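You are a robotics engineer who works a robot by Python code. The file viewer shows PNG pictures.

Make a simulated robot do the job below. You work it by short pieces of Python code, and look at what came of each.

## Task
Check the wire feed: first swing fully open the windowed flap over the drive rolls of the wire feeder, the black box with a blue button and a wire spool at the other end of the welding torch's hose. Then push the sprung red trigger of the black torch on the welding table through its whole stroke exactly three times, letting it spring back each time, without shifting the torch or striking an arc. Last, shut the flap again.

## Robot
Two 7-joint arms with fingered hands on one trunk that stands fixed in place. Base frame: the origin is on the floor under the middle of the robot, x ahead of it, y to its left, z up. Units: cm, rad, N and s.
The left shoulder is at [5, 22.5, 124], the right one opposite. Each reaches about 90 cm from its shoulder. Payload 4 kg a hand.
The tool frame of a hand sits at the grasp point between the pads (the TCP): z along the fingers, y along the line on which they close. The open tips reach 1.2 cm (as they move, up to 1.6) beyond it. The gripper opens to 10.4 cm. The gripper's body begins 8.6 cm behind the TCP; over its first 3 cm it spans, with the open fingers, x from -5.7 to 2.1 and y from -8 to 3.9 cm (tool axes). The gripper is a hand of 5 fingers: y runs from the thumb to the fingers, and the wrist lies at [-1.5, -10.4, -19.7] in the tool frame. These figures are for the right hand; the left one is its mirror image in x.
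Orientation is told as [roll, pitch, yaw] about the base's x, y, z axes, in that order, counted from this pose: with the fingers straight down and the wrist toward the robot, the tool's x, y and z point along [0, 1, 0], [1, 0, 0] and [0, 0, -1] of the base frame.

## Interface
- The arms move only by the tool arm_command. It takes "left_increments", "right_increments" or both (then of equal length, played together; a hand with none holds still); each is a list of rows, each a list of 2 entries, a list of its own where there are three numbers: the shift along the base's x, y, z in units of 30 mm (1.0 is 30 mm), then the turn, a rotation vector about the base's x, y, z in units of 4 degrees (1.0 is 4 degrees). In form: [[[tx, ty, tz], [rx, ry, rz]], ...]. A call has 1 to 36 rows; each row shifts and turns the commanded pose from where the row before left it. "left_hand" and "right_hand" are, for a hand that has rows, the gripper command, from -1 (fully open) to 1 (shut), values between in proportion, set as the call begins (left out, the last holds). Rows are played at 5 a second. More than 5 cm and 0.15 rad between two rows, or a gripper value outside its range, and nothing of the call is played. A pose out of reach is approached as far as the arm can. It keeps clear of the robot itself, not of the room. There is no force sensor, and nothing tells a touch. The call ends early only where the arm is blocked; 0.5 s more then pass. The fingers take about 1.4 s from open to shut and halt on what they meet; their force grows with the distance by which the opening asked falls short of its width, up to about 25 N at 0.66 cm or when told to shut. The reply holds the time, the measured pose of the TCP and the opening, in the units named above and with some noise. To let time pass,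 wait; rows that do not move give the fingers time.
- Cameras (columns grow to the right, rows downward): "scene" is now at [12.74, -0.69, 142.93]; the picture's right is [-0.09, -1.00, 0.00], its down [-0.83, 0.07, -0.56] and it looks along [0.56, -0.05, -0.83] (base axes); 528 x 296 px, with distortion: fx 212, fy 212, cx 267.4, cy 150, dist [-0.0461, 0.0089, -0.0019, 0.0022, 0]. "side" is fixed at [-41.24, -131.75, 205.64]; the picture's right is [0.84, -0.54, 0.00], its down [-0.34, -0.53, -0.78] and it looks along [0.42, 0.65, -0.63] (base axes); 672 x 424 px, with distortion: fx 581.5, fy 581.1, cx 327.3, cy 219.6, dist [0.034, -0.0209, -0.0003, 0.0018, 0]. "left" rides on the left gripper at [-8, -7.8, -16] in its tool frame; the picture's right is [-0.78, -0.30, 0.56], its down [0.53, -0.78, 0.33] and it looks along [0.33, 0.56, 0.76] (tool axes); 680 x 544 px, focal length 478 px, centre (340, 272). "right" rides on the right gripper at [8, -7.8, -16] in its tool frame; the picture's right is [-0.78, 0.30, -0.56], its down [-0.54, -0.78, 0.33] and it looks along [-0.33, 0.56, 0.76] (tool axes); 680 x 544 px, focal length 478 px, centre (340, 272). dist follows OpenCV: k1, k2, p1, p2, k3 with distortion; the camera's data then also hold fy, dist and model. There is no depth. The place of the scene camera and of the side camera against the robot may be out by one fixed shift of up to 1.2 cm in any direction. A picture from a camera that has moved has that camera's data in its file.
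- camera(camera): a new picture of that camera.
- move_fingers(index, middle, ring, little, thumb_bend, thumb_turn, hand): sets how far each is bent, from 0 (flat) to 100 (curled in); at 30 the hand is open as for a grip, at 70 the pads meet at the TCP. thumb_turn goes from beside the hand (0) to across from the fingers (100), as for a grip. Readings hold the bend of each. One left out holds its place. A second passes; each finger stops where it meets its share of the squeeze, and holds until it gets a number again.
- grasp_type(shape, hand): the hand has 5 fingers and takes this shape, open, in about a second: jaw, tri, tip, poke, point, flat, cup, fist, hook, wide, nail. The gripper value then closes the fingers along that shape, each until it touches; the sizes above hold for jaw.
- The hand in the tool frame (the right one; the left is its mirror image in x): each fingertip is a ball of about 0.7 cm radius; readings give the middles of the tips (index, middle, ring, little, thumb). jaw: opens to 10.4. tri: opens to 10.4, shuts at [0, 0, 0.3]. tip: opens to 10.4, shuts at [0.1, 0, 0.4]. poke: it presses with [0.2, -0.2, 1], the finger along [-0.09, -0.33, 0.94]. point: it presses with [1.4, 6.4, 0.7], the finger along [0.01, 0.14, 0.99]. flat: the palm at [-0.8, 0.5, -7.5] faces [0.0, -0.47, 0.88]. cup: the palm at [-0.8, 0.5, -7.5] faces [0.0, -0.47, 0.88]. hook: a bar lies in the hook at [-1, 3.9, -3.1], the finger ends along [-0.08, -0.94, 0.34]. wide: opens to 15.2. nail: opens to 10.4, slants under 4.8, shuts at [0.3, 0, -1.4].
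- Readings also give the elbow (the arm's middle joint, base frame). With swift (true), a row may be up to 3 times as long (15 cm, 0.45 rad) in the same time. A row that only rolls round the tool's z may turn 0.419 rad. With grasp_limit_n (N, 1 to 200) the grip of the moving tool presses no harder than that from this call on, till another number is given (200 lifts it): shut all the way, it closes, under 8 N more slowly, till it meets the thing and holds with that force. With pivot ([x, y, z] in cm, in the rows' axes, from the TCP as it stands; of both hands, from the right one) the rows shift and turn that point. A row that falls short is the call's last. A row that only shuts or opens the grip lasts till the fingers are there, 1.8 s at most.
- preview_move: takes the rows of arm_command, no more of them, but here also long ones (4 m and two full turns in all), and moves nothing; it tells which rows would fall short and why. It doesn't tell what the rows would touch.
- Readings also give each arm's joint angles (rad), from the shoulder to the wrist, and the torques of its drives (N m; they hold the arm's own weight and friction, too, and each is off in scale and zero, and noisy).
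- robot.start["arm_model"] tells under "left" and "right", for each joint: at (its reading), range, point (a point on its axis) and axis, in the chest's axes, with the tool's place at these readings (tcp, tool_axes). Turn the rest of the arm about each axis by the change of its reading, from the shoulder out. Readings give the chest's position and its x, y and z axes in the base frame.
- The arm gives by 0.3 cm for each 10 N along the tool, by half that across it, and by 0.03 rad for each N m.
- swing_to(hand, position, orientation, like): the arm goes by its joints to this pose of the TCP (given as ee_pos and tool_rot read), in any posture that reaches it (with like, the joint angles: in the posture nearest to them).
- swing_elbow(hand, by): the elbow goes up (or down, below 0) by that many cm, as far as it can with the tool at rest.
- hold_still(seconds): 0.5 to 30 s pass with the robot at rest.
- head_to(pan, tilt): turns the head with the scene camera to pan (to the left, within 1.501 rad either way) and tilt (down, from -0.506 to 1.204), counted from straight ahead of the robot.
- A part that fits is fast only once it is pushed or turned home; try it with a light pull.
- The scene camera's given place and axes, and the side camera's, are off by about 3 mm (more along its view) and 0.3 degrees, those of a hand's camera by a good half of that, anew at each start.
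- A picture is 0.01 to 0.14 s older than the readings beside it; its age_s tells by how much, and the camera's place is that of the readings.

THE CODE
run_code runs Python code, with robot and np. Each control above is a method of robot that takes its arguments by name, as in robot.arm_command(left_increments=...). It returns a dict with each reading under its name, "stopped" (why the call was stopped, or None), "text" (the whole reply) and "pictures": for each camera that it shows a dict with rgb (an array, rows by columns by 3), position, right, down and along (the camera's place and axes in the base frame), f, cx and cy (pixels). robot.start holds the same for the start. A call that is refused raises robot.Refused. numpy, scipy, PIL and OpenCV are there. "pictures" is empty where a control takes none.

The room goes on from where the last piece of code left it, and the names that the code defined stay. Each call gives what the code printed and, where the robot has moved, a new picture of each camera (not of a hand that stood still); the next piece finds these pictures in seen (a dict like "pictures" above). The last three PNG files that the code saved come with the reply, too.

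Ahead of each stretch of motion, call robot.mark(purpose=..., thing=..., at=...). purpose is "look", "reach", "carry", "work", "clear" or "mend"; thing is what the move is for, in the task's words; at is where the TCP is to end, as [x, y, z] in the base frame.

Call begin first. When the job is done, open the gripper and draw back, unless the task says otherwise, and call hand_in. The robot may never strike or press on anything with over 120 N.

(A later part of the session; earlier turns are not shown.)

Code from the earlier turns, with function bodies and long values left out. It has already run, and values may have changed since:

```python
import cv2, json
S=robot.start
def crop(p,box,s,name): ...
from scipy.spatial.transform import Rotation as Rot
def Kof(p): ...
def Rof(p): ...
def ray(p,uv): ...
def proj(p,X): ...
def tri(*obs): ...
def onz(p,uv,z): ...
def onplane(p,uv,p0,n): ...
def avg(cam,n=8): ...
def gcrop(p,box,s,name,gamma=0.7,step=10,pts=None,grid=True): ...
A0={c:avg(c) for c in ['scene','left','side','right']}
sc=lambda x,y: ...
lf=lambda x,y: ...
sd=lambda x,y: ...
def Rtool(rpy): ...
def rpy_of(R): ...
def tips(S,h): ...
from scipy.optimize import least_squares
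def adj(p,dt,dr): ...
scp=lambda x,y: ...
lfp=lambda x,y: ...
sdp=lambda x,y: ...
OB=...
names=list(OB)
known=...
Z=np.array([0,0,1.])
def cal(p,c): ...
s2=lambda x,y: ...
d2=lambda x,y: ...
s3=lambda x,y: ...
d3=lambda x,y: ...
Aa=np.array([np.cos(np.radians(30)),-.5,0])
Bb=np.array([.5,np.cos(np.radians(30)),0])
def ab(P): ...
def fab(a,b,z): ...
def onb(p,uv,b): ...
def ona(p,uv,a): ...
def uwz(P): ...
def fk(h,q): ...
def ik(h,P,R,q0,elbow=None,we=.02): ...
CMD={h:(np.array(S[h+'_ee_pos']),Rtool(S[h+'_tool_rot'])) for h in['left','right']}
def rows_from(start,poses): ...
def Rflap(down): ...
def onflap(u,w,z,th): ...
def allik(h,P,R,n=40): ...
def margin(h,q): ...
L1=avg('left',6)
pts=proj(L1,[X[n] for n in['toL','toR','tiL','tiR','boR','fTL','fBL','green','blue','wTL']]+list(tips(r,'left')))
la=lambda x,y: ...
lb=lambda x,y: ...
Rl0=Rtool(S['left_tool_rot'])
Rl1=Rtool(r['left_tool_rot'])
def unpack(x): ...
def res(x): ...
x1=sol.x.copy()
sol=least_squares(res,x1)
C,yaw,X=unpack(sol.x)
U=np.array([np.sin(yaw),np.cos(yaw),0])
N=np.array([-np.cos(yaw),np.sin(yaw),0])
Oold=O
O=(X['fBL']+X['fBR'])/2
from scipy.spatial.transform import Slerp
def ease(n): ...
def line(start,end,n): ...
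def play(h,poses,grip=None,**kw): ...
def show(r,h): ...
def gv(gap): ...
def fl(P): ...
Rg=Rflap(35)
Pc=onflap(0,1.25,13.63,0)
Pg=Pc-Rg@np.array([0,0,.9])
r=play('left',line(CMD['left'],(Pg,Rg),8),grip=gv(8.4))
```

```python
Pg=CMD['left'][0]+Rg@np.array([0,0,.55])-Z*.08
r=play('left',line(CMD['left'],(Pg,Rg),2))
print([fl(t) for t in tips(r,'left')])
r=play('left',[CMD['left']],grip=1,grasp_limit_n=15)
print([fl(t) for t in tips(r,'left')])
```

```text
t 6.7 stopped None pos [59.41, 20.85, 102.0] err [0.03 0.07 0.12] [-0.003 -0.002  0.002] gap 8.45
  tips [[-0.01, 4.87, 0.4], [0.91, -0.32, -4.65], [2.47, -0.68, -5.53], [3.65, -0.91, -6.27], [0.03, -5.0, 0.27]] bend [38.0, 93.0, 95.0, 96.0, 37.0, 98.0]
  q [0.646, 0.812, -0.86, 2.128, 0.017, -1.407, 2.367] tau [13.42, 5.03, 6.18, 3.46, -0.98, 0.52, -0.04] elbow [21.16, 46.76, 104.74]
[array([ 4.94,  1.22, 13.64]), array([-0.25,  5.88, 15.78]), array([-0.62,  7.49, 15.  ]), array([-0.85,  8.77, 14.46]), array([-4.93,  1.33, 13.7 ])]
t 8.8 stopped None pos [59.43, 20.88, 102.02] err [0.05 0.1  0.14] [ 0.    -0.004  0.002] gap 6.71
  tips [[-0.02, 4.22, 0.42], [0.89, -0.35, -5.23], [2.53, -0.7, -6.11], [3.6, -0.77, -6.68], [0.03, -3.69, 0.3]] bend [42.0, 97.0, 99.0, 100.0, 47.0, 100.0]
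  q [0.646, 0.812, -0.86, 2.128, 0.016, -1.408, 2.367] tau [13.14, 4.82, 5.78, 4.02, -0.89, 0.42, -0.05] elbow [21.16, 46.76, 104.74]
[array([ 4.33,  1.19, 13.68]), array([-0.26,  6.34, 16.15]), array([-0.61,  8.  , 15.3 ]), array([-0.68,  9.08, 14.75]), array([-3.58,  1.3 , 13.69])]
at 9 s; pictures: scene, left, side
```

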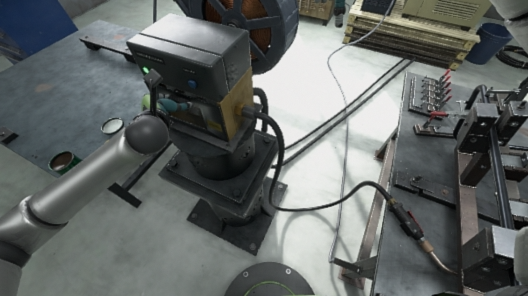

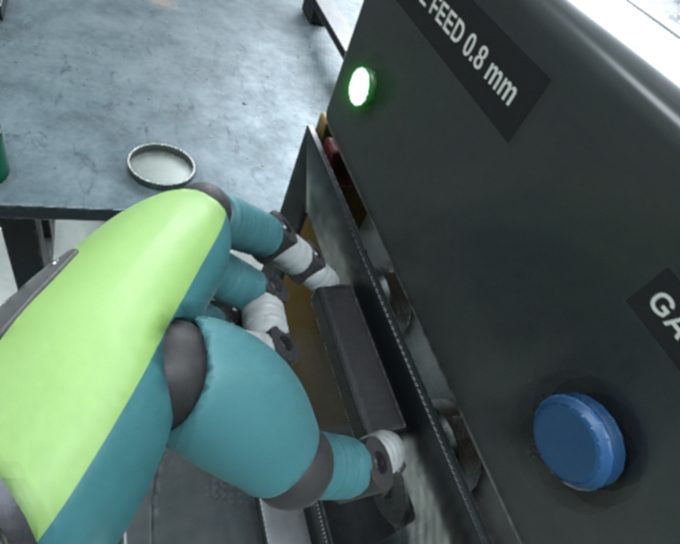

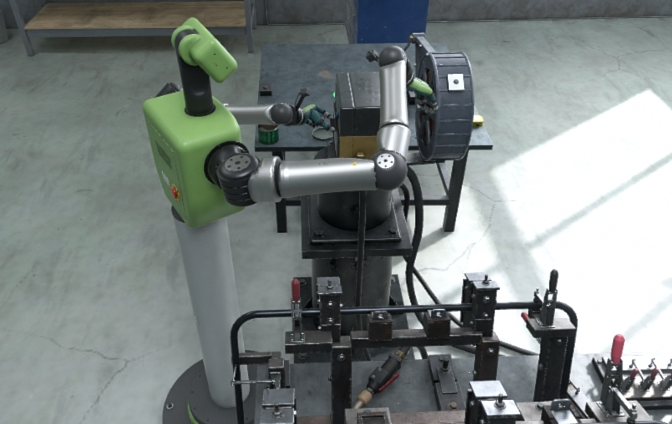

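```python
TIPO=np.array([0,0,.36])
pc=CMD['left'][0]+Rg@TIPO;gu,gw,gz=fl(pc);print(gu,gw,gz)
def flap_pose(th):
    R=Rflap(35-.8*th);return (onflap(gu,gw,gz,th)-R@TIPO,R)
def arc(t0,t1,n): return [flap_pose(t0+(t1-t0)*s) for s in ease(n)]
pv=robot.preview_move(left_increments=rows_from(CMD['left'],arc(0,110,24)));print(pv['text'])
if 'short' not in pv['text'] or 'no row' in pv['text']:
    robot.mark(purpose='work',thing='windowed flap: swing it open',at=flap_pose(90)[0].round(1).tolist())
    r=play('left',arc(0,45,12))
```

```text
-0.0 1.24 13.54
every row is in reach
left fingertips at the last pose, as now bent (base frame): [[52.4, 29.6, 82.2], [47.8, 27.1, 77.1], [48.3, 26.3, 75.5], [48.7, 26.0, 74.3], [48.4, 22.8, 82.1]]
t 11.7 stopped None pos [51.36, 25.53, 96.61] err [-0.03  0.15 -0.07] [ 0.002 -0.003 -0.002] gap 6.6
  tips [[-0.06, 4.35, 0.4], [0.86, -0.21, -5.93], [2.44, -0.37, -6.64], [3.7, -0.61, -7.06], [-0.18, -3.65, 0.32]] bend [42.0, 100.0, 100.0, 100.0, 48.0, 100.0]
  q [-0.272, 0.515, -0.232, 2.077, -1.056, -0.553, 3.021] tau [3.72, 4.53, 1.87, 6.58, -0.55, 0.77, -0.13] elbow [-1.16, 39.27, 94.0]
at 12 s; pictures: scene, left, side
```

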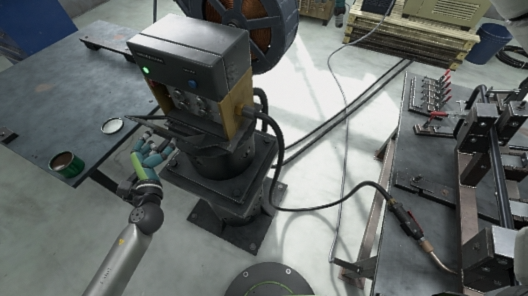

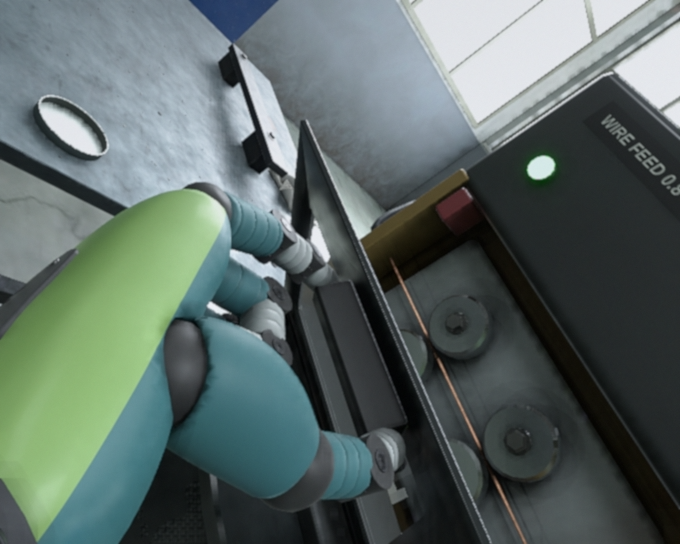

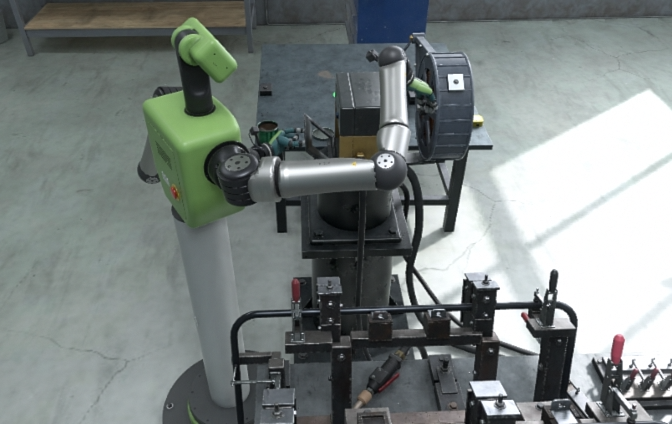

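```python
dtL,drL=sol.x[15:18],sol.x[18:21]
def lcal(p,r): R=Rtool(r['left_tool_rot']);return adj(p,R@dtL,R@drL)
FP={n:[(X[n]-O)@U,(X[n]-O)@N,X[n][2]-O[2]] for n in['toL','toR','tiL','tiR','boR','fTL','fTR','fBL','fBR','wTL']}
def flap_pts(th): return np.array([onflap(*FP[n],th) for n in FP])
L2=lcal(avg('left',4),r)
gcrop(L2,(260,100,520,544),2.8,'a.png',pts=proj(L2,list(flap_pts(45))+[X['green']]),step=20)
s=cal(avg('scene',4),'scene');gcrop(s,(110,70,250,190),7,'b.png',pts=proj(s,flap_pts(45)))
s=cal(avg('side',4),'side');gcrop(s,(270,90,360,180),10,'c.png',pts=proj(s,flap_pts(45)))
```

```text
at 12 s; pictures: a.png, b.png, c.png
```

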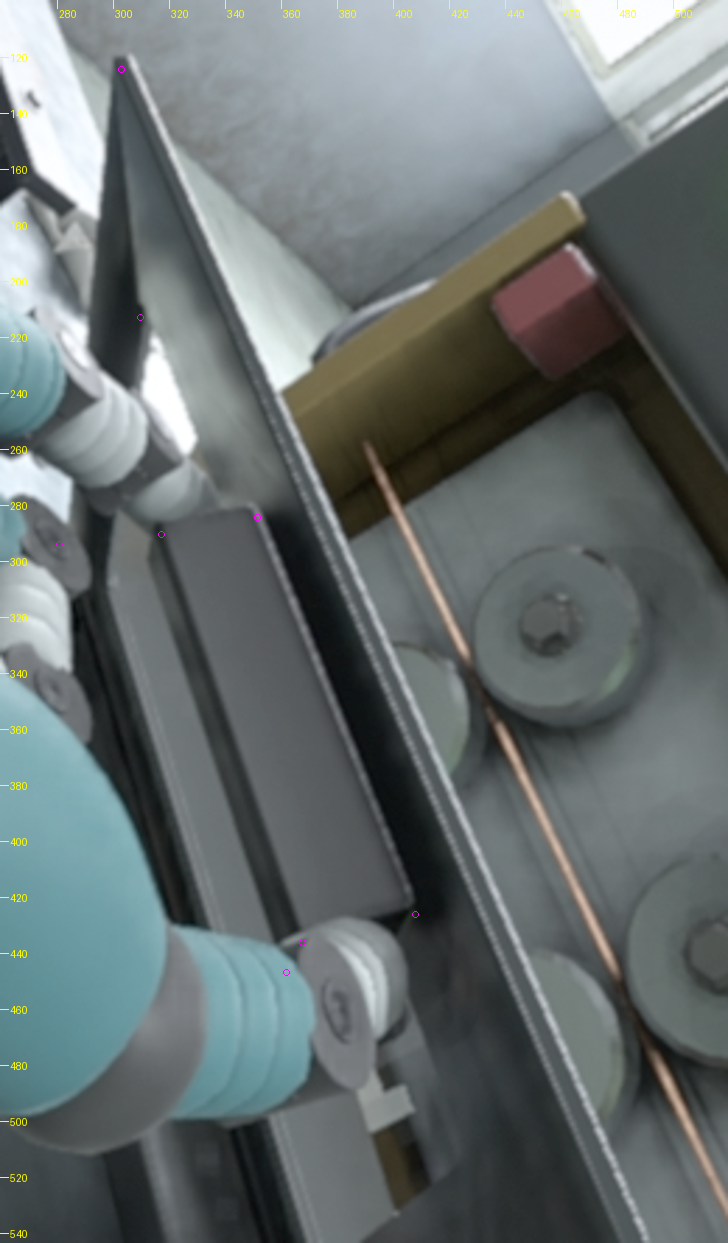

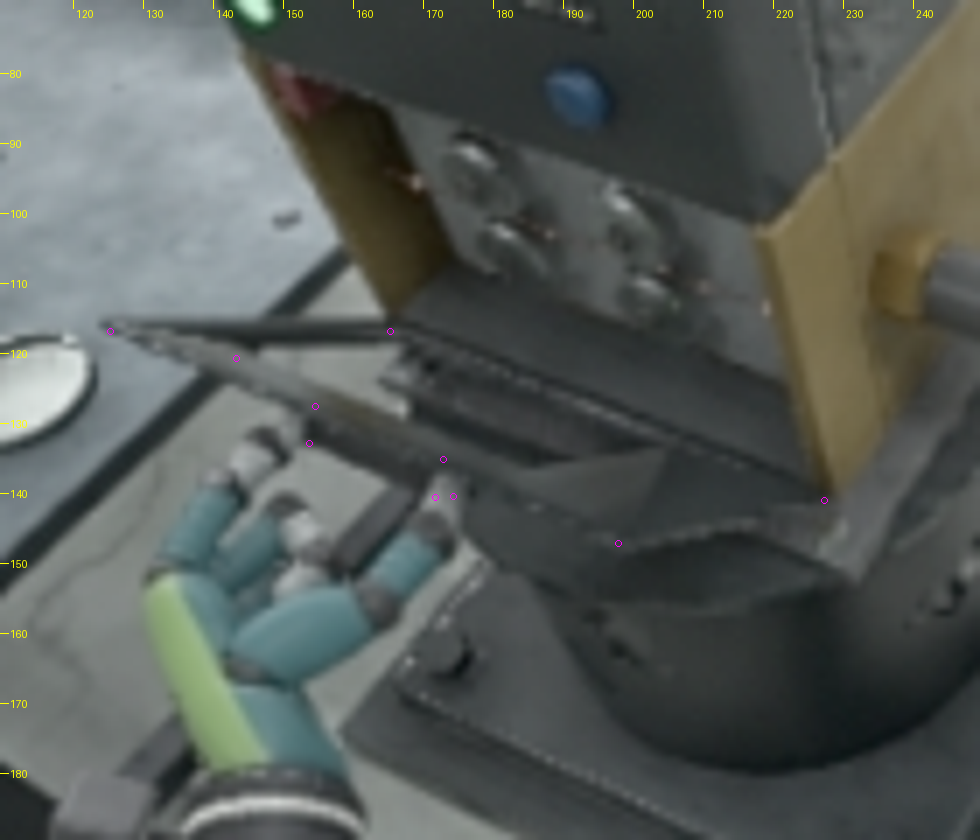

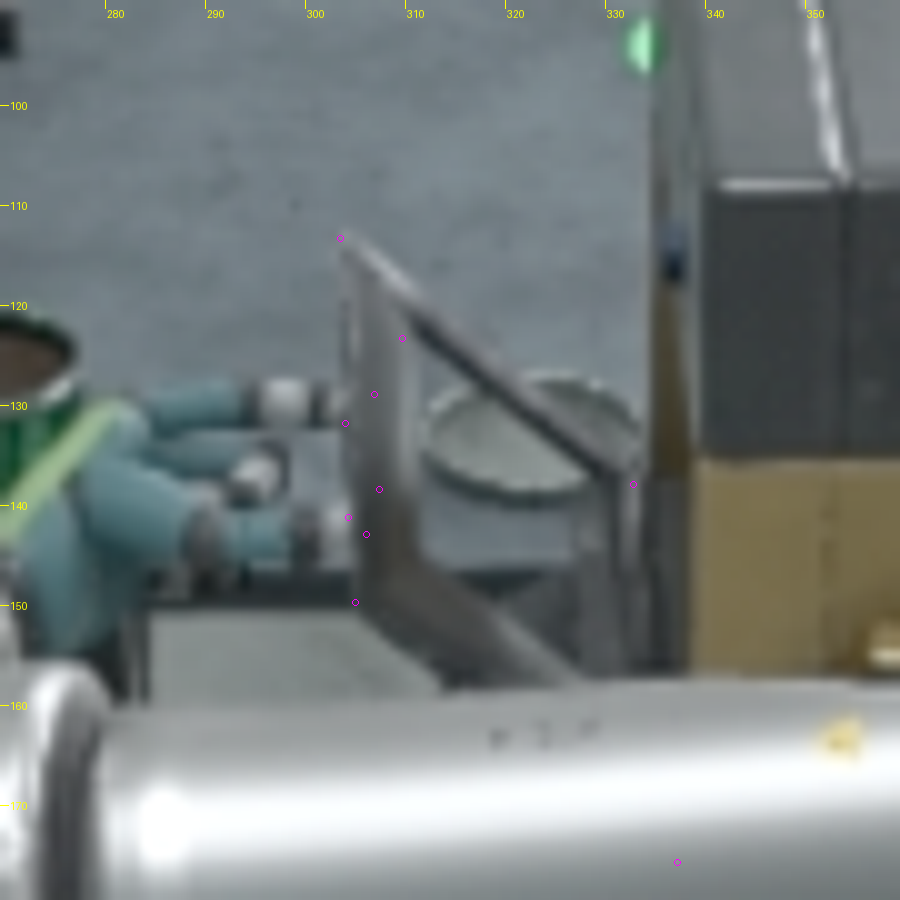

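```python
def lag(r,th):
    P,R=flap_pose(th);t=np.radians(th);tang=N*np.cos(t)-Z*np.sin(t);rad=N*np.sin(t)+Z*np.cos(t)
    e=np.array(r['left_ee_pos'])-P;tp=tips(r,'left')
    m=(tp[0]+tp[4])/2-(P+R@TIPO)
    return round(e@tang,2),round(e@rad,2),round(m@tang,2),round(m@rad,2)
def tabshift(a,b):
    g=lambda p:cv2.GaussianBlur(cv2.cvtColor(p['rgb'],cv2.COLOR_RGB2GRAY),(0,0),1).astype(np.float32)
    A,B=g(a),g(b);T=A[300:400,325:395];m=cv2.matchTemplate(B[295:405,295:425],T,cv2.TM_CCOEFF_NORMED);_,v,_,l=cv2.minMaxLoc(m);return l[0]-30,l[1]-5,round(v,2)
r=play('left',arc(45,80,9));th=80;print(lag(r,80))
prev=r['pictures']['left'];log=[(th,r)]
while th<90:
    if r['stopped'] or lag(r,th)[2]<-.3 or r['left_finger_gap']<6: break
    th+=3.5;r=play('left',[flap_pose(th)]);log.append((th,r))
    sh=tabshift(prev,r['pictures']['left']);prev=r['pictures']['left'];print('TH',th,lag(r,th),sh)
    if abs(sh[0])>5: break
```

```text
t 16.2 stopped None pos [48.76, 26.83, 88.92] err [-0.08 -0.03  0.03] [-0.001 -0.002 -0.004] gap 2.34
  tips [[-0.14, 1.62, 0.47], [0.96, -0.46, -5.02], [2.52, -0.67, -5.68], [3.61, -0.88, -6.36], [-0.02, -1.63, 0.2]] bend [62.0, 95.0, 96.0, 98.0, 61.0, 100.0]
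  q [-0.234, 0.251, -0.178, 1.513, 0.663, 0.806, 1.424] tau [4.85, 2.99, 1.87, 7.17, -0.36, 0.9, -0.08] elbow [-0.83, 31.0, 90.38]
(np.float64(-0.02), np.float64(0.06), np.float64(-0.07), np.float64(0.13))
Traceback (most recent call last):
  File "code20", line 11, in <module>
    prev=r['pictures']['left'];log=[(th,r)]
         ~~~~~~~~~~~~~^^^^^^^^
KeyError: 'left'
at 16 s; pictures: scene, left, side
```

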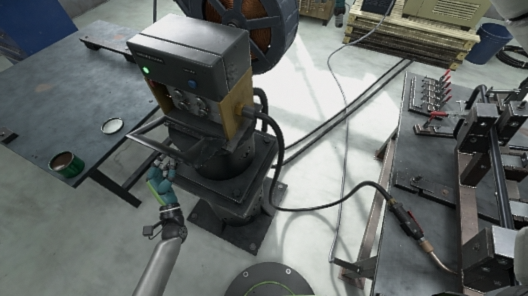

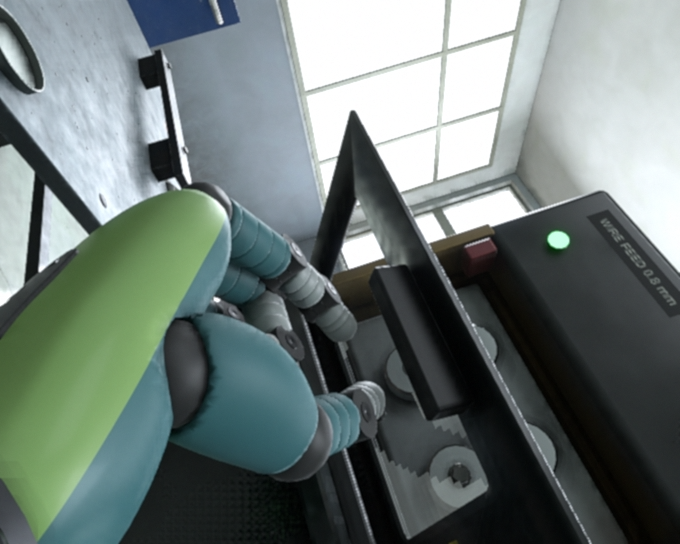

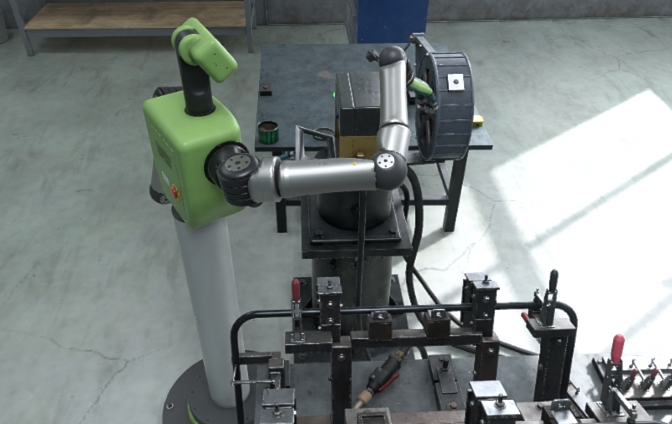

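```python
r=robot.camera(camera='left');print(r.keys())
def now():
    return robot.preview_move(left_increments=[[[0,0,0],[0,0,0]]])
Rl=CMD['left'][1]
L3=avg('left',4);L3=adj(L3,Rl@dtL,Rl@drL)
for th in (60,65,70,75,80): print(th,proj(L3,flap_pts(th))[[0,1,2,3,5]].round(0).tolist())
gcrop(L3,(300,90,560,460),3.2,'a.png',pts=proj(L3,list(flap_pts(68))+[X['green']]),step=20)
s=cal(avg('scene',4),'scene');gcrop(s,(110,70,250,210),7,'b.png',pts=proj(s,flap_pts(68)))
s=cal(avg('side',4),'side');gcrop(s,(270,90,360,180),10,'c.png',pts=proj(s,flap_pts(68)))
```

```text
dict_keys(['stopped', 'text', 'taken', 'pictures'])
60 [[421.0, 268.0], [489.0, 401.0], [448.0, 268.0], [519.0, 397.0], [393.0, 118.0]]
65 [[397.0, 271.0], [462.0, 408.0], [427.0, 269.0], [495.0, 402.0], [372.0, 116.0]]
70 [[371.0, 276.0], [432.0, 416.0], [404.0, 271.0], [469.0, 408.0], [349.0, 115.0]]
75 [[345.0, 282.0], [401.0, 426.0], [379.0, 275.0], [440.0, 416.0], [325.0, 116.0]]
80 [[317.0, 289.0], [368.0, 437.0], [352.0, 281.0], [410.0, 425.0], [300.0, 118.0]]
at 17 s; pictures: a.png, b.png, c.png
```

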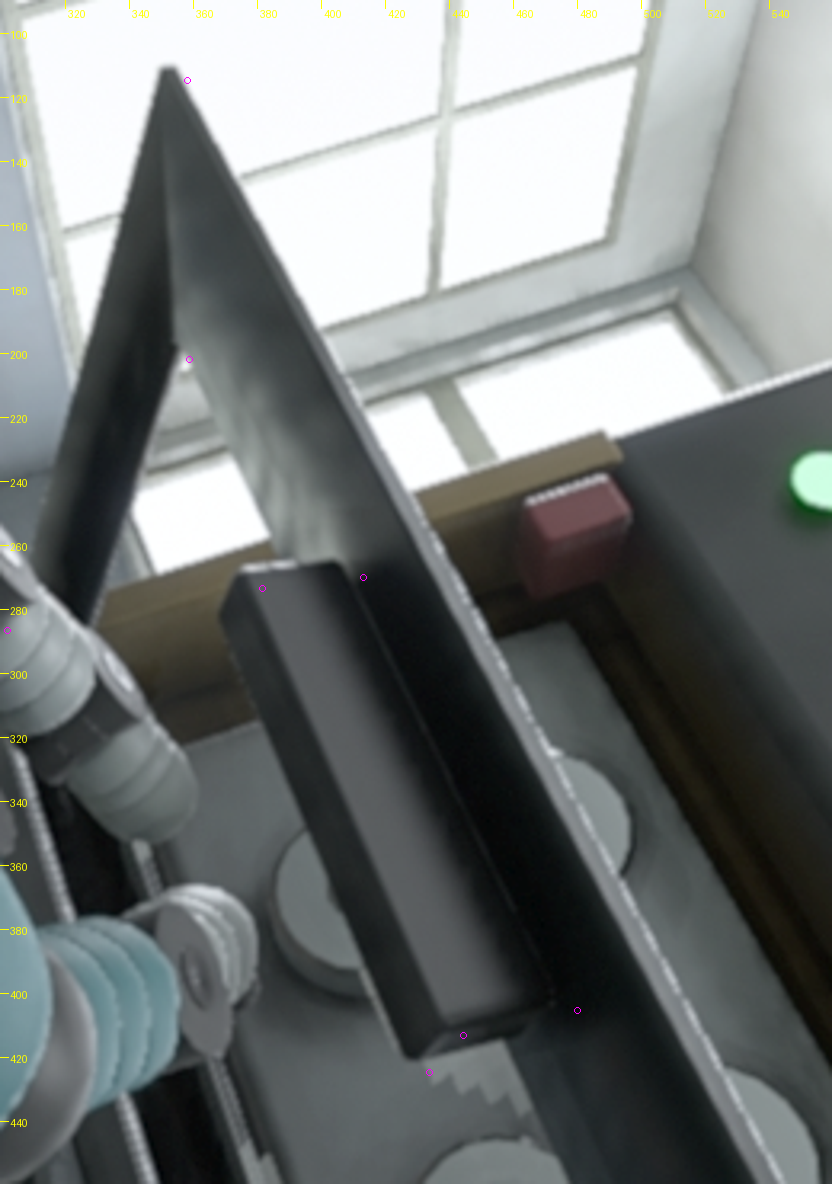

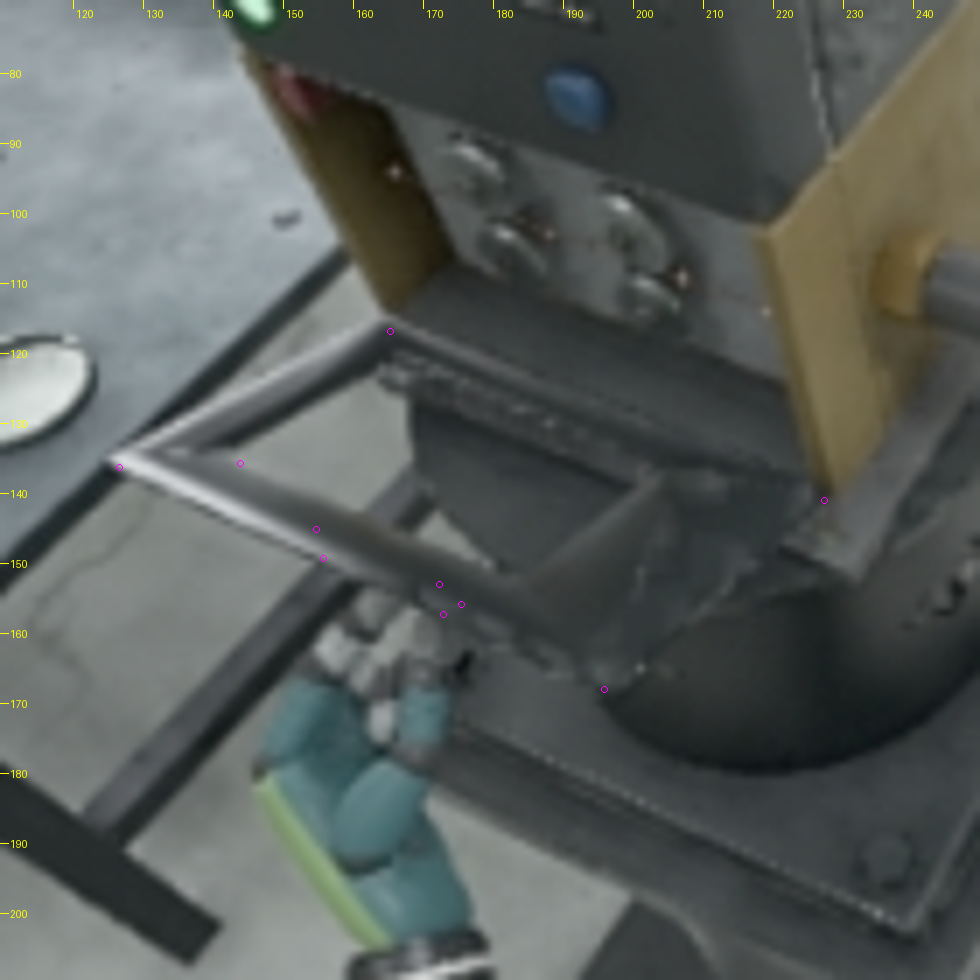

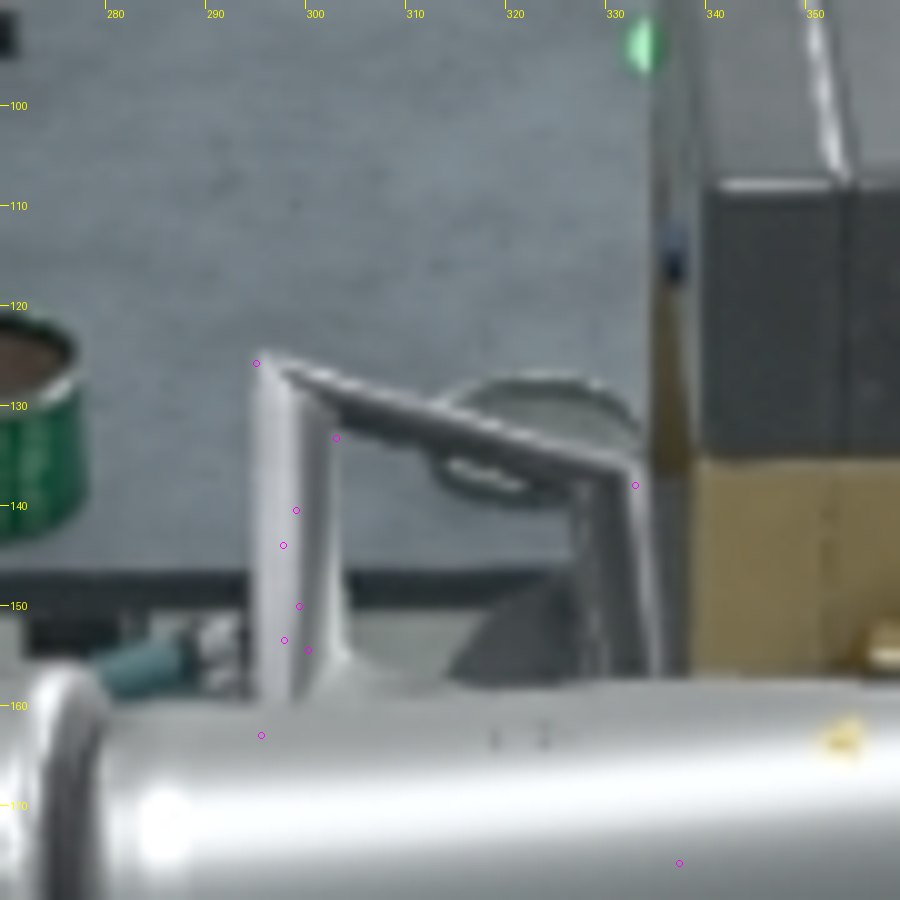

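```python
ob={'toL':(243,568),'tiL':(337,562),'toR':(437,1022),'tiR':(553,1003),'boR':(408,1058),'fTL':(162,70),'wTL':(178,345)}
ob={k:(300+x/3.2-.5,90+y/3.2-.5) for k,(x,y) in ob.items()}
def f(x): return np.concatenate([proj(L3,onflap(FP[k][0]+x[1],FP[k][1],FP[k][2]+x[2],x[0]))[0]-ob[k] for k in ob])
s_=least_squares(f,[68,0,0]);print(s_.x,s_.fun.round(1))
print(proj(L3,X['green']),)
gcrop(L3,(500,190,640,300),5,'a.png',pts=proj(L3,[X['green']]),step=20)
```

```text
[69.3710117   0.17417389  0.17650007] [-1.   2.3  1.7  0.2 -0.1  0.   0.3 -1.9 -0.8  0.6  1.4 -1.5 -1.4  0.4]
[[563.19201496 240.42861573]]
at 17 s; pictures: a.png
```

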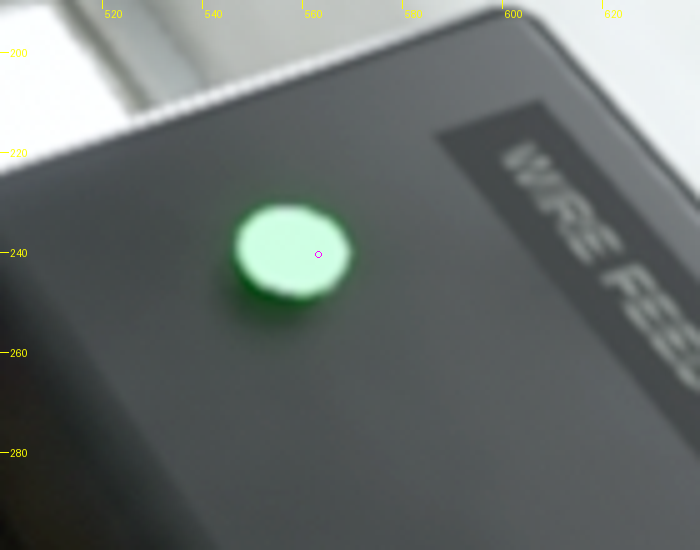

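```python
TH=69.4;gu,gw,gz=0.15,1.15,13.8
def flap_pose(th,down=-29):
    R=Rflap(down);return (onflap(gu,gw,gz,th)-R@TIPO,R)
robot.mark(purpose='mend',thing='tab of the windowed flap',at=flap_pose(TH)[0].round(1).tolist())
r=play('left',[CMD['left']]*4+line(CMD['left'],flap_pose(TH),4),grip=gv(8.4))
r=play('left',[CMD['left']],grip=1,grasp_limit_n=20)
print(lag(r,TH));La=avg('left',3);Sa=avg('side',4);Ca=avg('scene',4)
```

```text
t 19.6 stopped None pos [49.17, 26.78, 91.48] err [ 0.09 -0.11 -0.07] [-0.    -0.    -0.004] gap 8.45
  tips [[-0.04, 4.85, 0.44], [0.83, -0.28, -4.71], [2.49, -0.71, -5.5], [3.57, -0.9, -6.2], [0.02, -5.06, 0.38]] bend [38.0, 93.0, 95.0, 96.0, 36.0, 98.0]
  q [-0.253, 0.244, -0.147, 1.611, 0.688, 0.726, 1.379] tau [3.95, 2.95, 1.82, 7.14, -0.4, 1.03, -0.01] elbow [-1.73, 30.79, 90.64]
t 21.3 stopped None pos [49.21, 26.94, 91.53] err [ 0.13  0.05 -0.02] [ 0.002 -0.005 -0.001] gap 6.43
  tips [[-0.02, 4.14, 0.39], [0.85, -0.29, -5.18], [2.57, -0.69, -5.97], [3.63, -0.77, -6.72], [-0.06, -3.67, 0.37]] bend [43.0, 96.0, 98.0, 100.0, 47.0, 100.0]
  q [-0.251, 0.244, -0.147, 1.611, 0.688, 0.728, 1.381] tau [4.25, 3.65, 0.94, 7.16, -0.68, 0.86, -0.03] elbow [-1.73, 30.79, 90.64]
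(np.float64(-0.01), np.float64(-0.09), np.float64(-0.06), np.float64(-0.07))
at 21 s; pictures: scene, left, side
```

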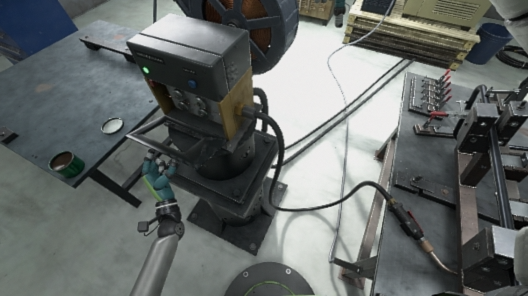

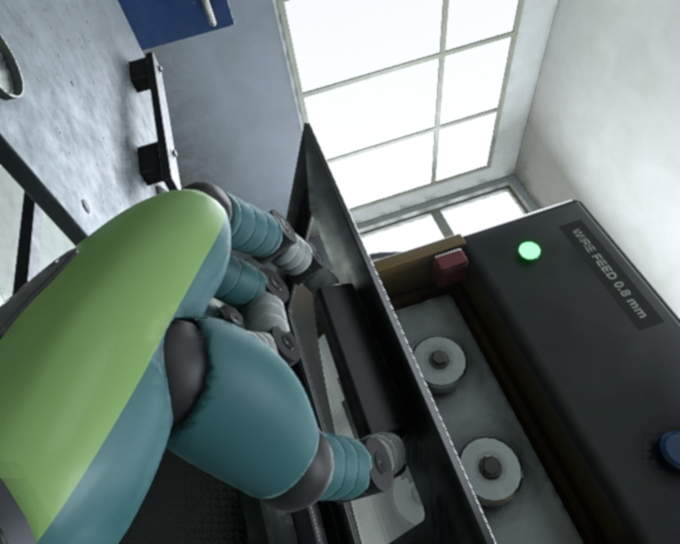

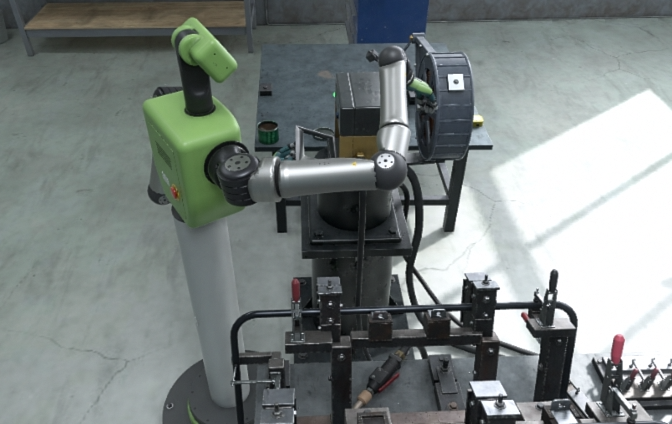

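```python
robot.mark(purpose='work',thing='windowed flap: swing it to its stop',at=flap_pose(72)[0].round(1).tolist())
r=play('left',[flap_pose(70.7),flap_pose(72)])
print(lag(r,72));Lb=avg('left',3);print(tabshift(La,Lb))
def relshift(a,b,box,m=14):
    g=lambda p:cv2.GaussianBlur(cv2.cvtColor(p['rgb'],cv2.COLOR_RGB2GRAY),(0,0),1).astype(np.float32)
    A,B=g(a),g(b);x0,y0,x1,y1=box
    M=cv2.matchTemplate(B[y0-m:y1+m,x0-m:x1+m],A[y0:y1,x0:x1],cv2.TM_CCOEFF_NORMED);_,v,_,l=cv2.minMaxLoc(M)
    sub=lambda a,b,c:0.5*(a-c)/(a-2*b+c)
    x,y=l
    try: dx=sub(M[y,x-1],M[y,x],M[y,x+1]);dy=sub(M[y-1,x],M[y,x],M[y+1,x])
    except: dx=dy=0
    return round(float(x-m+dx),2),round(float(y-m+dy),2),round(v,2)
Sb=avg('side',4);Cb=avg('scene',4)
print('hand cam: corner',relshift(La,Lb,(295,115,325,160)),'lamp',relshift(La,Lb,(510,232,550,270)))
print('side corner',relshift(Sa,Sb,(292,120,312,134),4),'scene corner',relshift(Ca,Cb,(128,122,156,146),4))
print('expected if it follows',proj(cal(Sa,'side'),flap_pts(72)[5])-proj(cal(Sa,'side'),flap_pts(69.4)[5]),proj(cal(Ca,'scene'),flap_pts(72)[5])-proj(cal(Ca,'scene'),flap_pts(69.4)[5]))
```

```text
t 22.2 stopped None pos [49.09, 26.92, 91.34] err [ 0.14 -0.04  0.4 ] [ 0.002 -0.01  -0.003] gap 6.4
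  tips [[-0.08, 4.0, 0.38], [0.94, -0.2, -5.73], [2.51, -0.51, -6.52], [3.76, -0.59, -7.04], [-0.14, -3.68, 0.28]] bend [43.0, 100.0, 100.0, 100.0, 48.0, 100.0]
  q [-0.246, 0.246, -0.152, 1.595, 0.681, 0.745, 1.388] tau [-0.91, 3.13, 0.46, 3.0, -0.24, -0.09, -0.1] elbow [-1.27, 30.65, 90.45]
(np.float64(-0.43), np.float64(-0.01), np.float64(-0.48), np.float64(0.09))
(2, -5, 0.96)
hand cam: corner (2.09, -0.81, 0.99) lamp (-0.38, -0.01, 1.0)
side corner (-0.01, 0.01, 1.0) scene corner (-0.0, 0.03, 1.0)
expected if it follows [[-0.52418805  1.56242453]] [[0.66568463 1.87306814]]
at 22 s; pictures: scene, side
```

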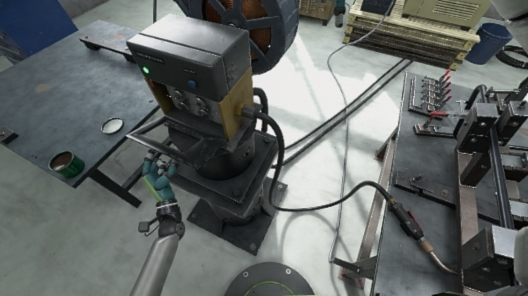

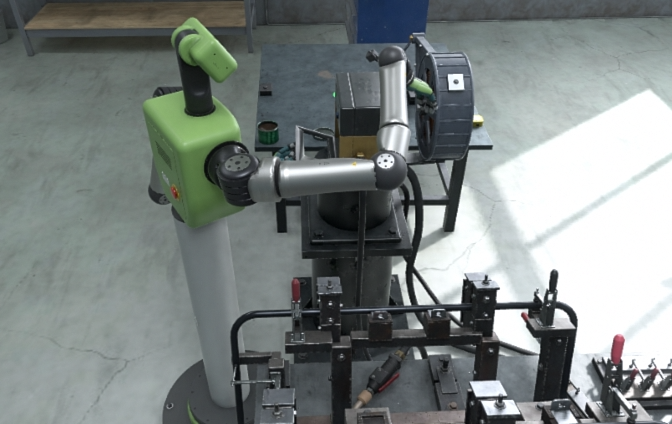

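```python
robot.mark(purpose='clear',thing='tab of the windowed flap',at=flap_pose(70.2)[0].round(1).tolist())
r=play('left',[flap_pose(71),flap_pose(70.2),flap_pose(70.2)],grip=gv(8.4))
Sc=avg('side',4);Cc=avg('scene',4)
print('side corner',relshift(Sa,Sc,(292,120,312,134),4),'scene corner',relshift(Ca,Cc,(128,122,156,146),4))
robot.mark(purpose='look',thing='welding torch',at=CMD['right'][0].round(1).tolist())
r=robot.head_to(pan=-1.0,tilt=1.05)
H1=avg('scene',10);print({k:v for k,v in H1.items() if k!='rgb'})
gcrop(H1,(130,40,430,296),4.5,'a.png',step=20)
```

```text
t 23.3 stopped None pos [48.99, 26.89, 91.41] err [-0.05 -0.02  0.05] [ 0.002 -0.001 -0.004] gap 9.14
  tips [[-0.04, 5.21, 0.34], [0.97, -0.25, -5.26], [2.45, -0.69, -6.08], [3.57, -0.78, -6.59], [-0.11, -5.02, 0.3]] bend [34.0, 97.0, 98.0, 100.0, 37.0, 99.0]
  q [-0.253, 0.246, -0.15, 1.606, 0.686, 0.733, 1.384] tau [4.26, 2.88, 1.79, 7.49, -0.41, 1.0, -0.03] elbow [-1.55, 31.0, 90.44]
side corner (-0.02, 0.01, 1.0) scene corner (-0.03, -0.01, 1.0)
{'position': array([  8.91,  -6.1 , 142.39]), 'right': array([-0.8421, -0.5394,  0.    ]), 'down': array([-0.4678,  0.7304, -0.4977]), 'along': array([ 0.2684, -0.4191, -0.8673]), 'f': 212.0, 'cx': 267.4, 'cy': 150.0, 'fy': 212.0, 'dist': array([-0.0461,  0.0089, -0.0019,  0.0022,  0.    ]), 'model': 'radial', 'age_s': 0.084}
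at 25 s; pictures: scene, left, side, a.png
```

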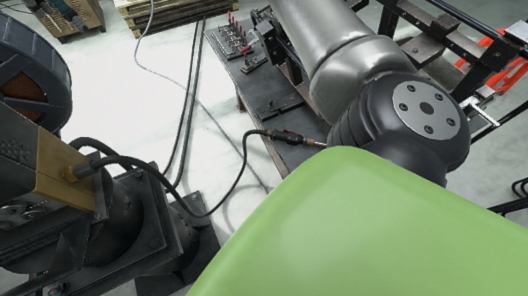

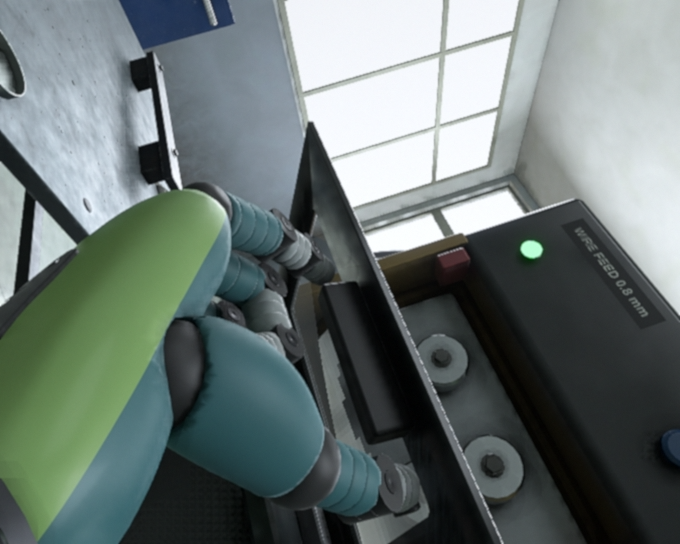

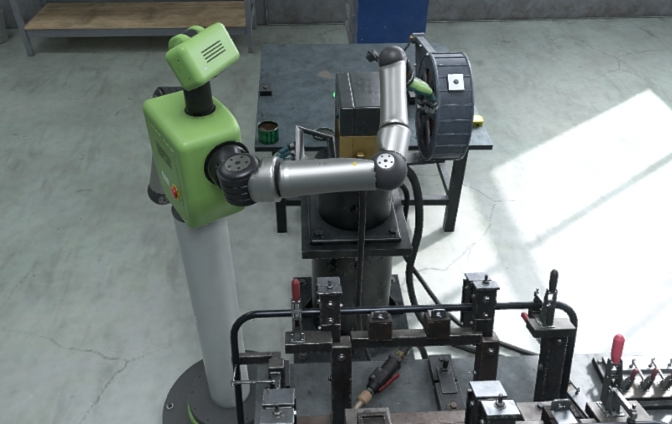

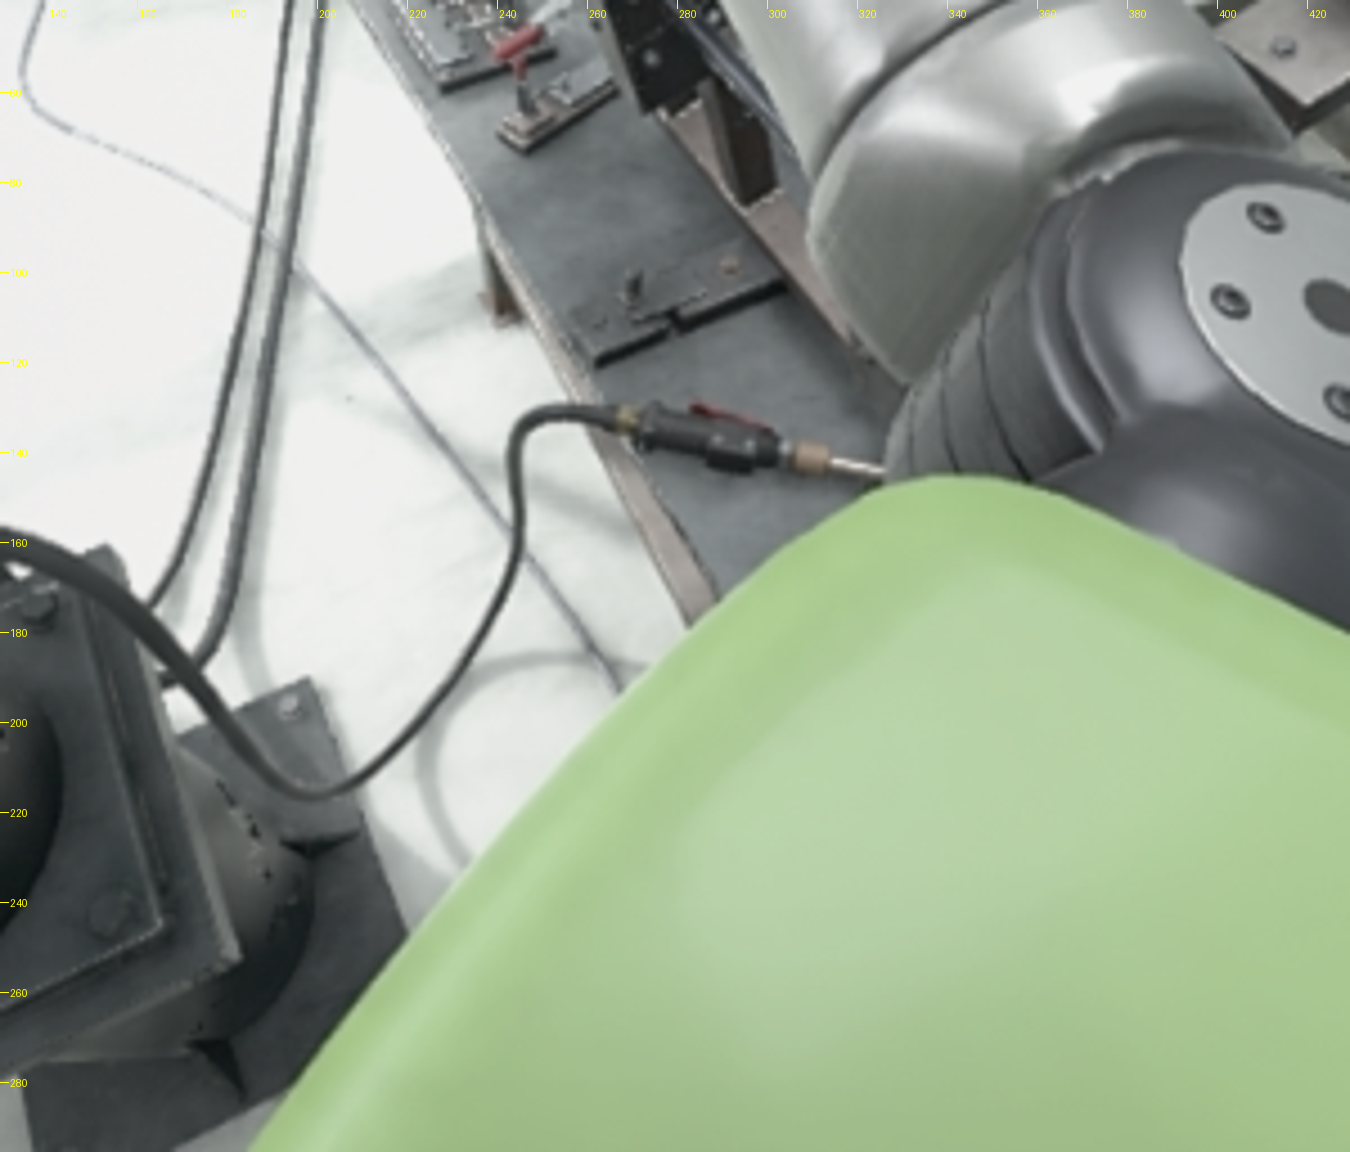

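```python
H1c=cal(H1,'scene');SC=cal(A0['scene'],'scene');SD=cal(A0['side'],'side')
h1=lambda x,y:(H1c,(130+x/4.5-.5,40+y/4.5-.5))
for n,a,b in [('post base',s3(303,622),h1(745,207)),('t2 base',s3(293,462),h1(657,113)),('strap bolt',s2(678,200),h1(729,266)),('screw2',s2(407,547),h1(749,445)),('t2 side bolt',s3(367,399),h1(652,58))]:
    t=tri(a,b);print(n,ab(t[0]),t[1])
for n,a,b in [('screw1',(345,474),(548,442)),('screw2',(407,547),(482,514)),('trig free top',(355,370),(735,485)),('trig hinge top',(474,565),(533,655)),('brass',(195,290),(752,295)),('collar',(510,690),(398,722))]:
    print(n,tri(s2(*a),d2(*b)))
ax=np.array([37.18,-51.01,0])-np.array([19.98,-57.04,0]);ax/=np.linalg.norm(ax);print(ax,np.degrees(np.arctan2(ax[1],ax[0])))
TX=ax;TY=np.array([ax[1],-ax[0],0])   # TX toward the hose, TY toward the trigger
def Rtorch(tilt,roll=0):
    R=np.array([TX,TY,-Z]).T
    return R@Rot.from_euler('y',-tilt,degrees=True).as_matrix()@Rot.from_euler('x',roll,degrees=True).as_matrix()
print(np.linalg.det(Rtorch(0)),Rtorch(20)[:,2])
def boxd(p,lo,hi): return np.linalg.norm(np.maximum(0,np.maximum(np.array(lo)-p,p-np.array(hi))))
OBS={'t1':([31,-50,84],[40,-29.3,103]),'t1b':([31,-50,84],[40,-35,108]),'t2':([70,-50,84],[78,-29.3,103]),'beam':([5,-60,80],[100,-34,100]),'clamp':([15,-60,80],[32,-35,112]),'table':([5,-120,0],[150,-25,62]),'feeder':([40,22,60],[90,62,125])}
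def clear(q,h='right'):
    p,R,pts=fk(h,q);out={}
    segs=[(pts[1],pts[3],5.5),(pts[3],pts[5],4.7),(pts[5],p+R@np.array([-1.5,0,-8]),4.5),(p+R@np.array([8,-7.8,-16]),pts[5],3)]
    for k,(lo,hi) in OBS.items():
        out[k]=min(boxd(np.array([x@Aa,x@Bb,x[2]]),lo,hi)-rad for a,b,rad in segs for x in np.linspace(a,b,10))
    k=min(out,key=out.get);return round(out[k],1),k
Pt=np.array([31.6,-53.6,64.3])
for tilt,roll in [(0,0),(20,0),(30,0),(20,-15),(20,15)]:
    R=Rtorch(tilt,roll);print('--- tilt',tilt,'roll',roll,'wrist',ab(Pt+R@np.array([-1.5,-10.4,-19.7])))
    for q in sorted(allik('right',Pt,R,14),key=lambda q:-clear(q)[0])[:6]:
        print(q.round(2),ab(fk('right',q)[2][3]),round(margin('right',q),2),clear(q))
```

```text
post base [ 75.5 -50.1  66.5] [0.27, 0.27]
t2 base [ 75.4 -38.2  83.1] [0.53, 0.53]
strap bolt [ 69.2 -44.3  66.3] [0.07, 0.07]
screw2 [ 49.2 -34.7  65.3] [0.08, 0.08]
t2 side bolt [ 72.2 -35.6  92.4] [0.06, 0.06]
screw1 (array([ 28.07, -52.91,  65.96]), [0.02, 0.02])
screw2 (array([ 24.96, -53.98,  66.14]), [0.08, 0.08])
trig free top (array([ 32.46, -56.24,  64.53]), [0.04, 0.04])
trig hinge top (array([ 24.22, -57.6 ,  64.37]), [0.11, 0.11])
brass (array([ 36.94, -51.07,  64.33]), [0.23, 0.23])
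collar (array([ 19.73, -57.09,  64.  ]), [0.04, 0.04])
[0.94368716 0.33083916 0.        ] 19.319717006786874
1.0 [-0.32276002 -0.11315366 -0.93969262]
--- tilt 0 roll 0 wrist [ 45.3 -25.   84. ]
[ 0.62 -0.31  1.73  1.59  2.84  0.64  2.66] [27.9  0.4 96.2] 0.02 (np.float64(1.3), 'beam')
[ 0.18 -0.26  1.15  1.59 -0.37 -0.8   0.17] [18.  -7.3 90.4] 0.14 (np.float64(1.3), 'beam')
[ 0.08 -0.21  1.02  1.59  2.77  0.84 -2.83] [ 16.2 -10.3  89.6] 0.09 (np.float64(1.3), 'beam')
[ 0.62 -0.31  1.73  1.59  2.84  0.64  2.66] [27.9  0.4 96.2] 0.02 (np.float64(1.3), 'beam')
[-0.11 -0.04  0.73  1.59 -0.33 -0.93  0.64] [ 13.3 -18.1  89. ] 0.36 (np.float64(0.7), 't1')
[-0.18  0.04  0.62  1.59  2.84  0.96 -2.37] [ 12.8 -21.5  89.3] 0.02 (np.float64(0.3), 't1')
--- tilt 20 roll 0 wrist [ 49.8 -19.8  83.3]
[-0.03  0.03  0.55  1.47 -0.65 -1.18  0.74] [ 17.2 -18.6  89. ] 0.43 (np.float64(3.9), 'beam')
[ 0.95 -0.25  2.07  1.47 -1.07 -0.25 -0.33] [ 35.7   2.7 103.1] 0.15 (np.float64(3.9), 'beam')
[ 0.98 -0.23  2.12  1.47 -1.03 -0.21 -0.42] [ 36.6   2.6 103.9] 0.17 (np.float64(3.9), 'beam')
[ 1.21 -0.01  2.52  1.47  0.89 -0.16 -2.7 ] [ 43.8  -1.4 110.2] 0.04 (np.float64(3.9), 'beam')
[ 1.22  0.9  -2.55  1.47  0.81 -1.02  2.4 ] [ 46.9 -29.7 114.7] 0.02 (np.float64(3.8), 't1')
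[ 1.09  0.99 -2.3   1.47 -2.42  1.11 -0.84] [ 45.  -32.8 113.4] 0.27 (np.float64(1.8), 'beam')
--- tilt 30 roll 0 wrist [ 51.9 -17.4  82.1]
[ 1.21  0.81 -2.55  1.36  1.01 -1.1   2.2 ] [ 47.6 -26.7 113.5] 0.02 (np.float64(5.1), 'beam')
[ 1.21 -0.01  2.55  1.36  2.21 -0.23  2.15] [ 43.7  -1.5 110. ] 0.02 (np.float64(5.1), 'beam')
[ 1.21 -0.01  2.55  1.36  2.21 -0.23  2.15] [ 43.7  -1.5 110. ] 0.02 (np.float64(5.1), 'beam')
[ 0.24 -0.19  0.93  1.36 -1.1  -1.01  0.52] [21.3 -7.9 90.6] 0.21 (np.float64(5.1), 'beam')
[-0.01  0.15  0.36  1.36  2.47  1.36 -2.31] [ 19.9 -21.5  89.5] 0.39 (np.float64(4.5), 't1')
[-0.03  0.62 -0.26  1.36 -0.12 -1.55  1.3 ] [ 26.4 -33.9  95.2] 0.45 (np.float64(-5.4), 'beam')
--- tilt 20 roll -15 wrist [ 45.4 -17.6  80.2]
[ 0.02 -0.22  0.79  1.48  2.06  0.77 -2.34] [ 14.4 -10.6  89.6] 0.19 (np.float64(5.2), 'beam')
[ 0.79 -0.37  1.96  1.48 -2.84  0.03  1.64] [ 30.1   4.1 100. ] 0.02 (np.float64(5.2), 'beam')
[ 0.29 -0.38  1.23  1.48 -1.24 -0.47  0.58] [18.8 -2.1 92.4] 0.02 (np.float64(5.2), 'beam')
[ 0.76 -0.38  1.91  1.48  2.58  0.04  2.53] [29.3  4.  99.5] 0.02 (np.float64(5.2), 'beam')
[ 1.13  0.8  -2.55  1.48 -2.51  1.28 -0.53] [ 46.8 -27.2 111.8] 0.02 (np.float64(3.3), 't1')
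[-0.21  0.22  0.2   1.48 -0.74 -1.19  1.18] [ 15.2 -26.5  90.3] 0.62 (np.float64(2.0), 'beam')
--- tilt 20 roll 15 wrist [ 54.3 -22.8  85.2]
[ 1.05 -0.09  2.14  1.38  1.72  0.47  2.98] [ 40.6  -0.7 105.6] 0.02 (np.float64(2.2), 'beam')
[ 1.08 -0.08  2.19  1.38 -1.46 -0.44 -0.17] [ 41.3  -1.  106.4] 0.33 (np.float64(2.2), 'beam')
[ 1.28  0.96 -2.55  1.38 -1.99  0.8  -1.09] [ 46.6 -31.3 116.3] 0.02 (np.float64(2.2), 'beam')
[ 0.68 -0.21  1.59  1.38 -1.11 -0.85  0.03] [31.9 -1.5 97.1] 0.2 (np.float64(2.2), 'beam')
[ 0.85  1.11 -1.83  1.38  0.93 -1.05  1.88] [ 41.7 -37.2 112.3] 0.73 (np.float64(-1.5), 'beam')
[-0.04  0.83 -0.34  1.38 -2.76  1.41 -1.76] [ 29.2 -38.5  99.9] 0.1 (np.float64(-5.5), 'beam')
at 25 s; pictures: none, as the robot has not moved
```

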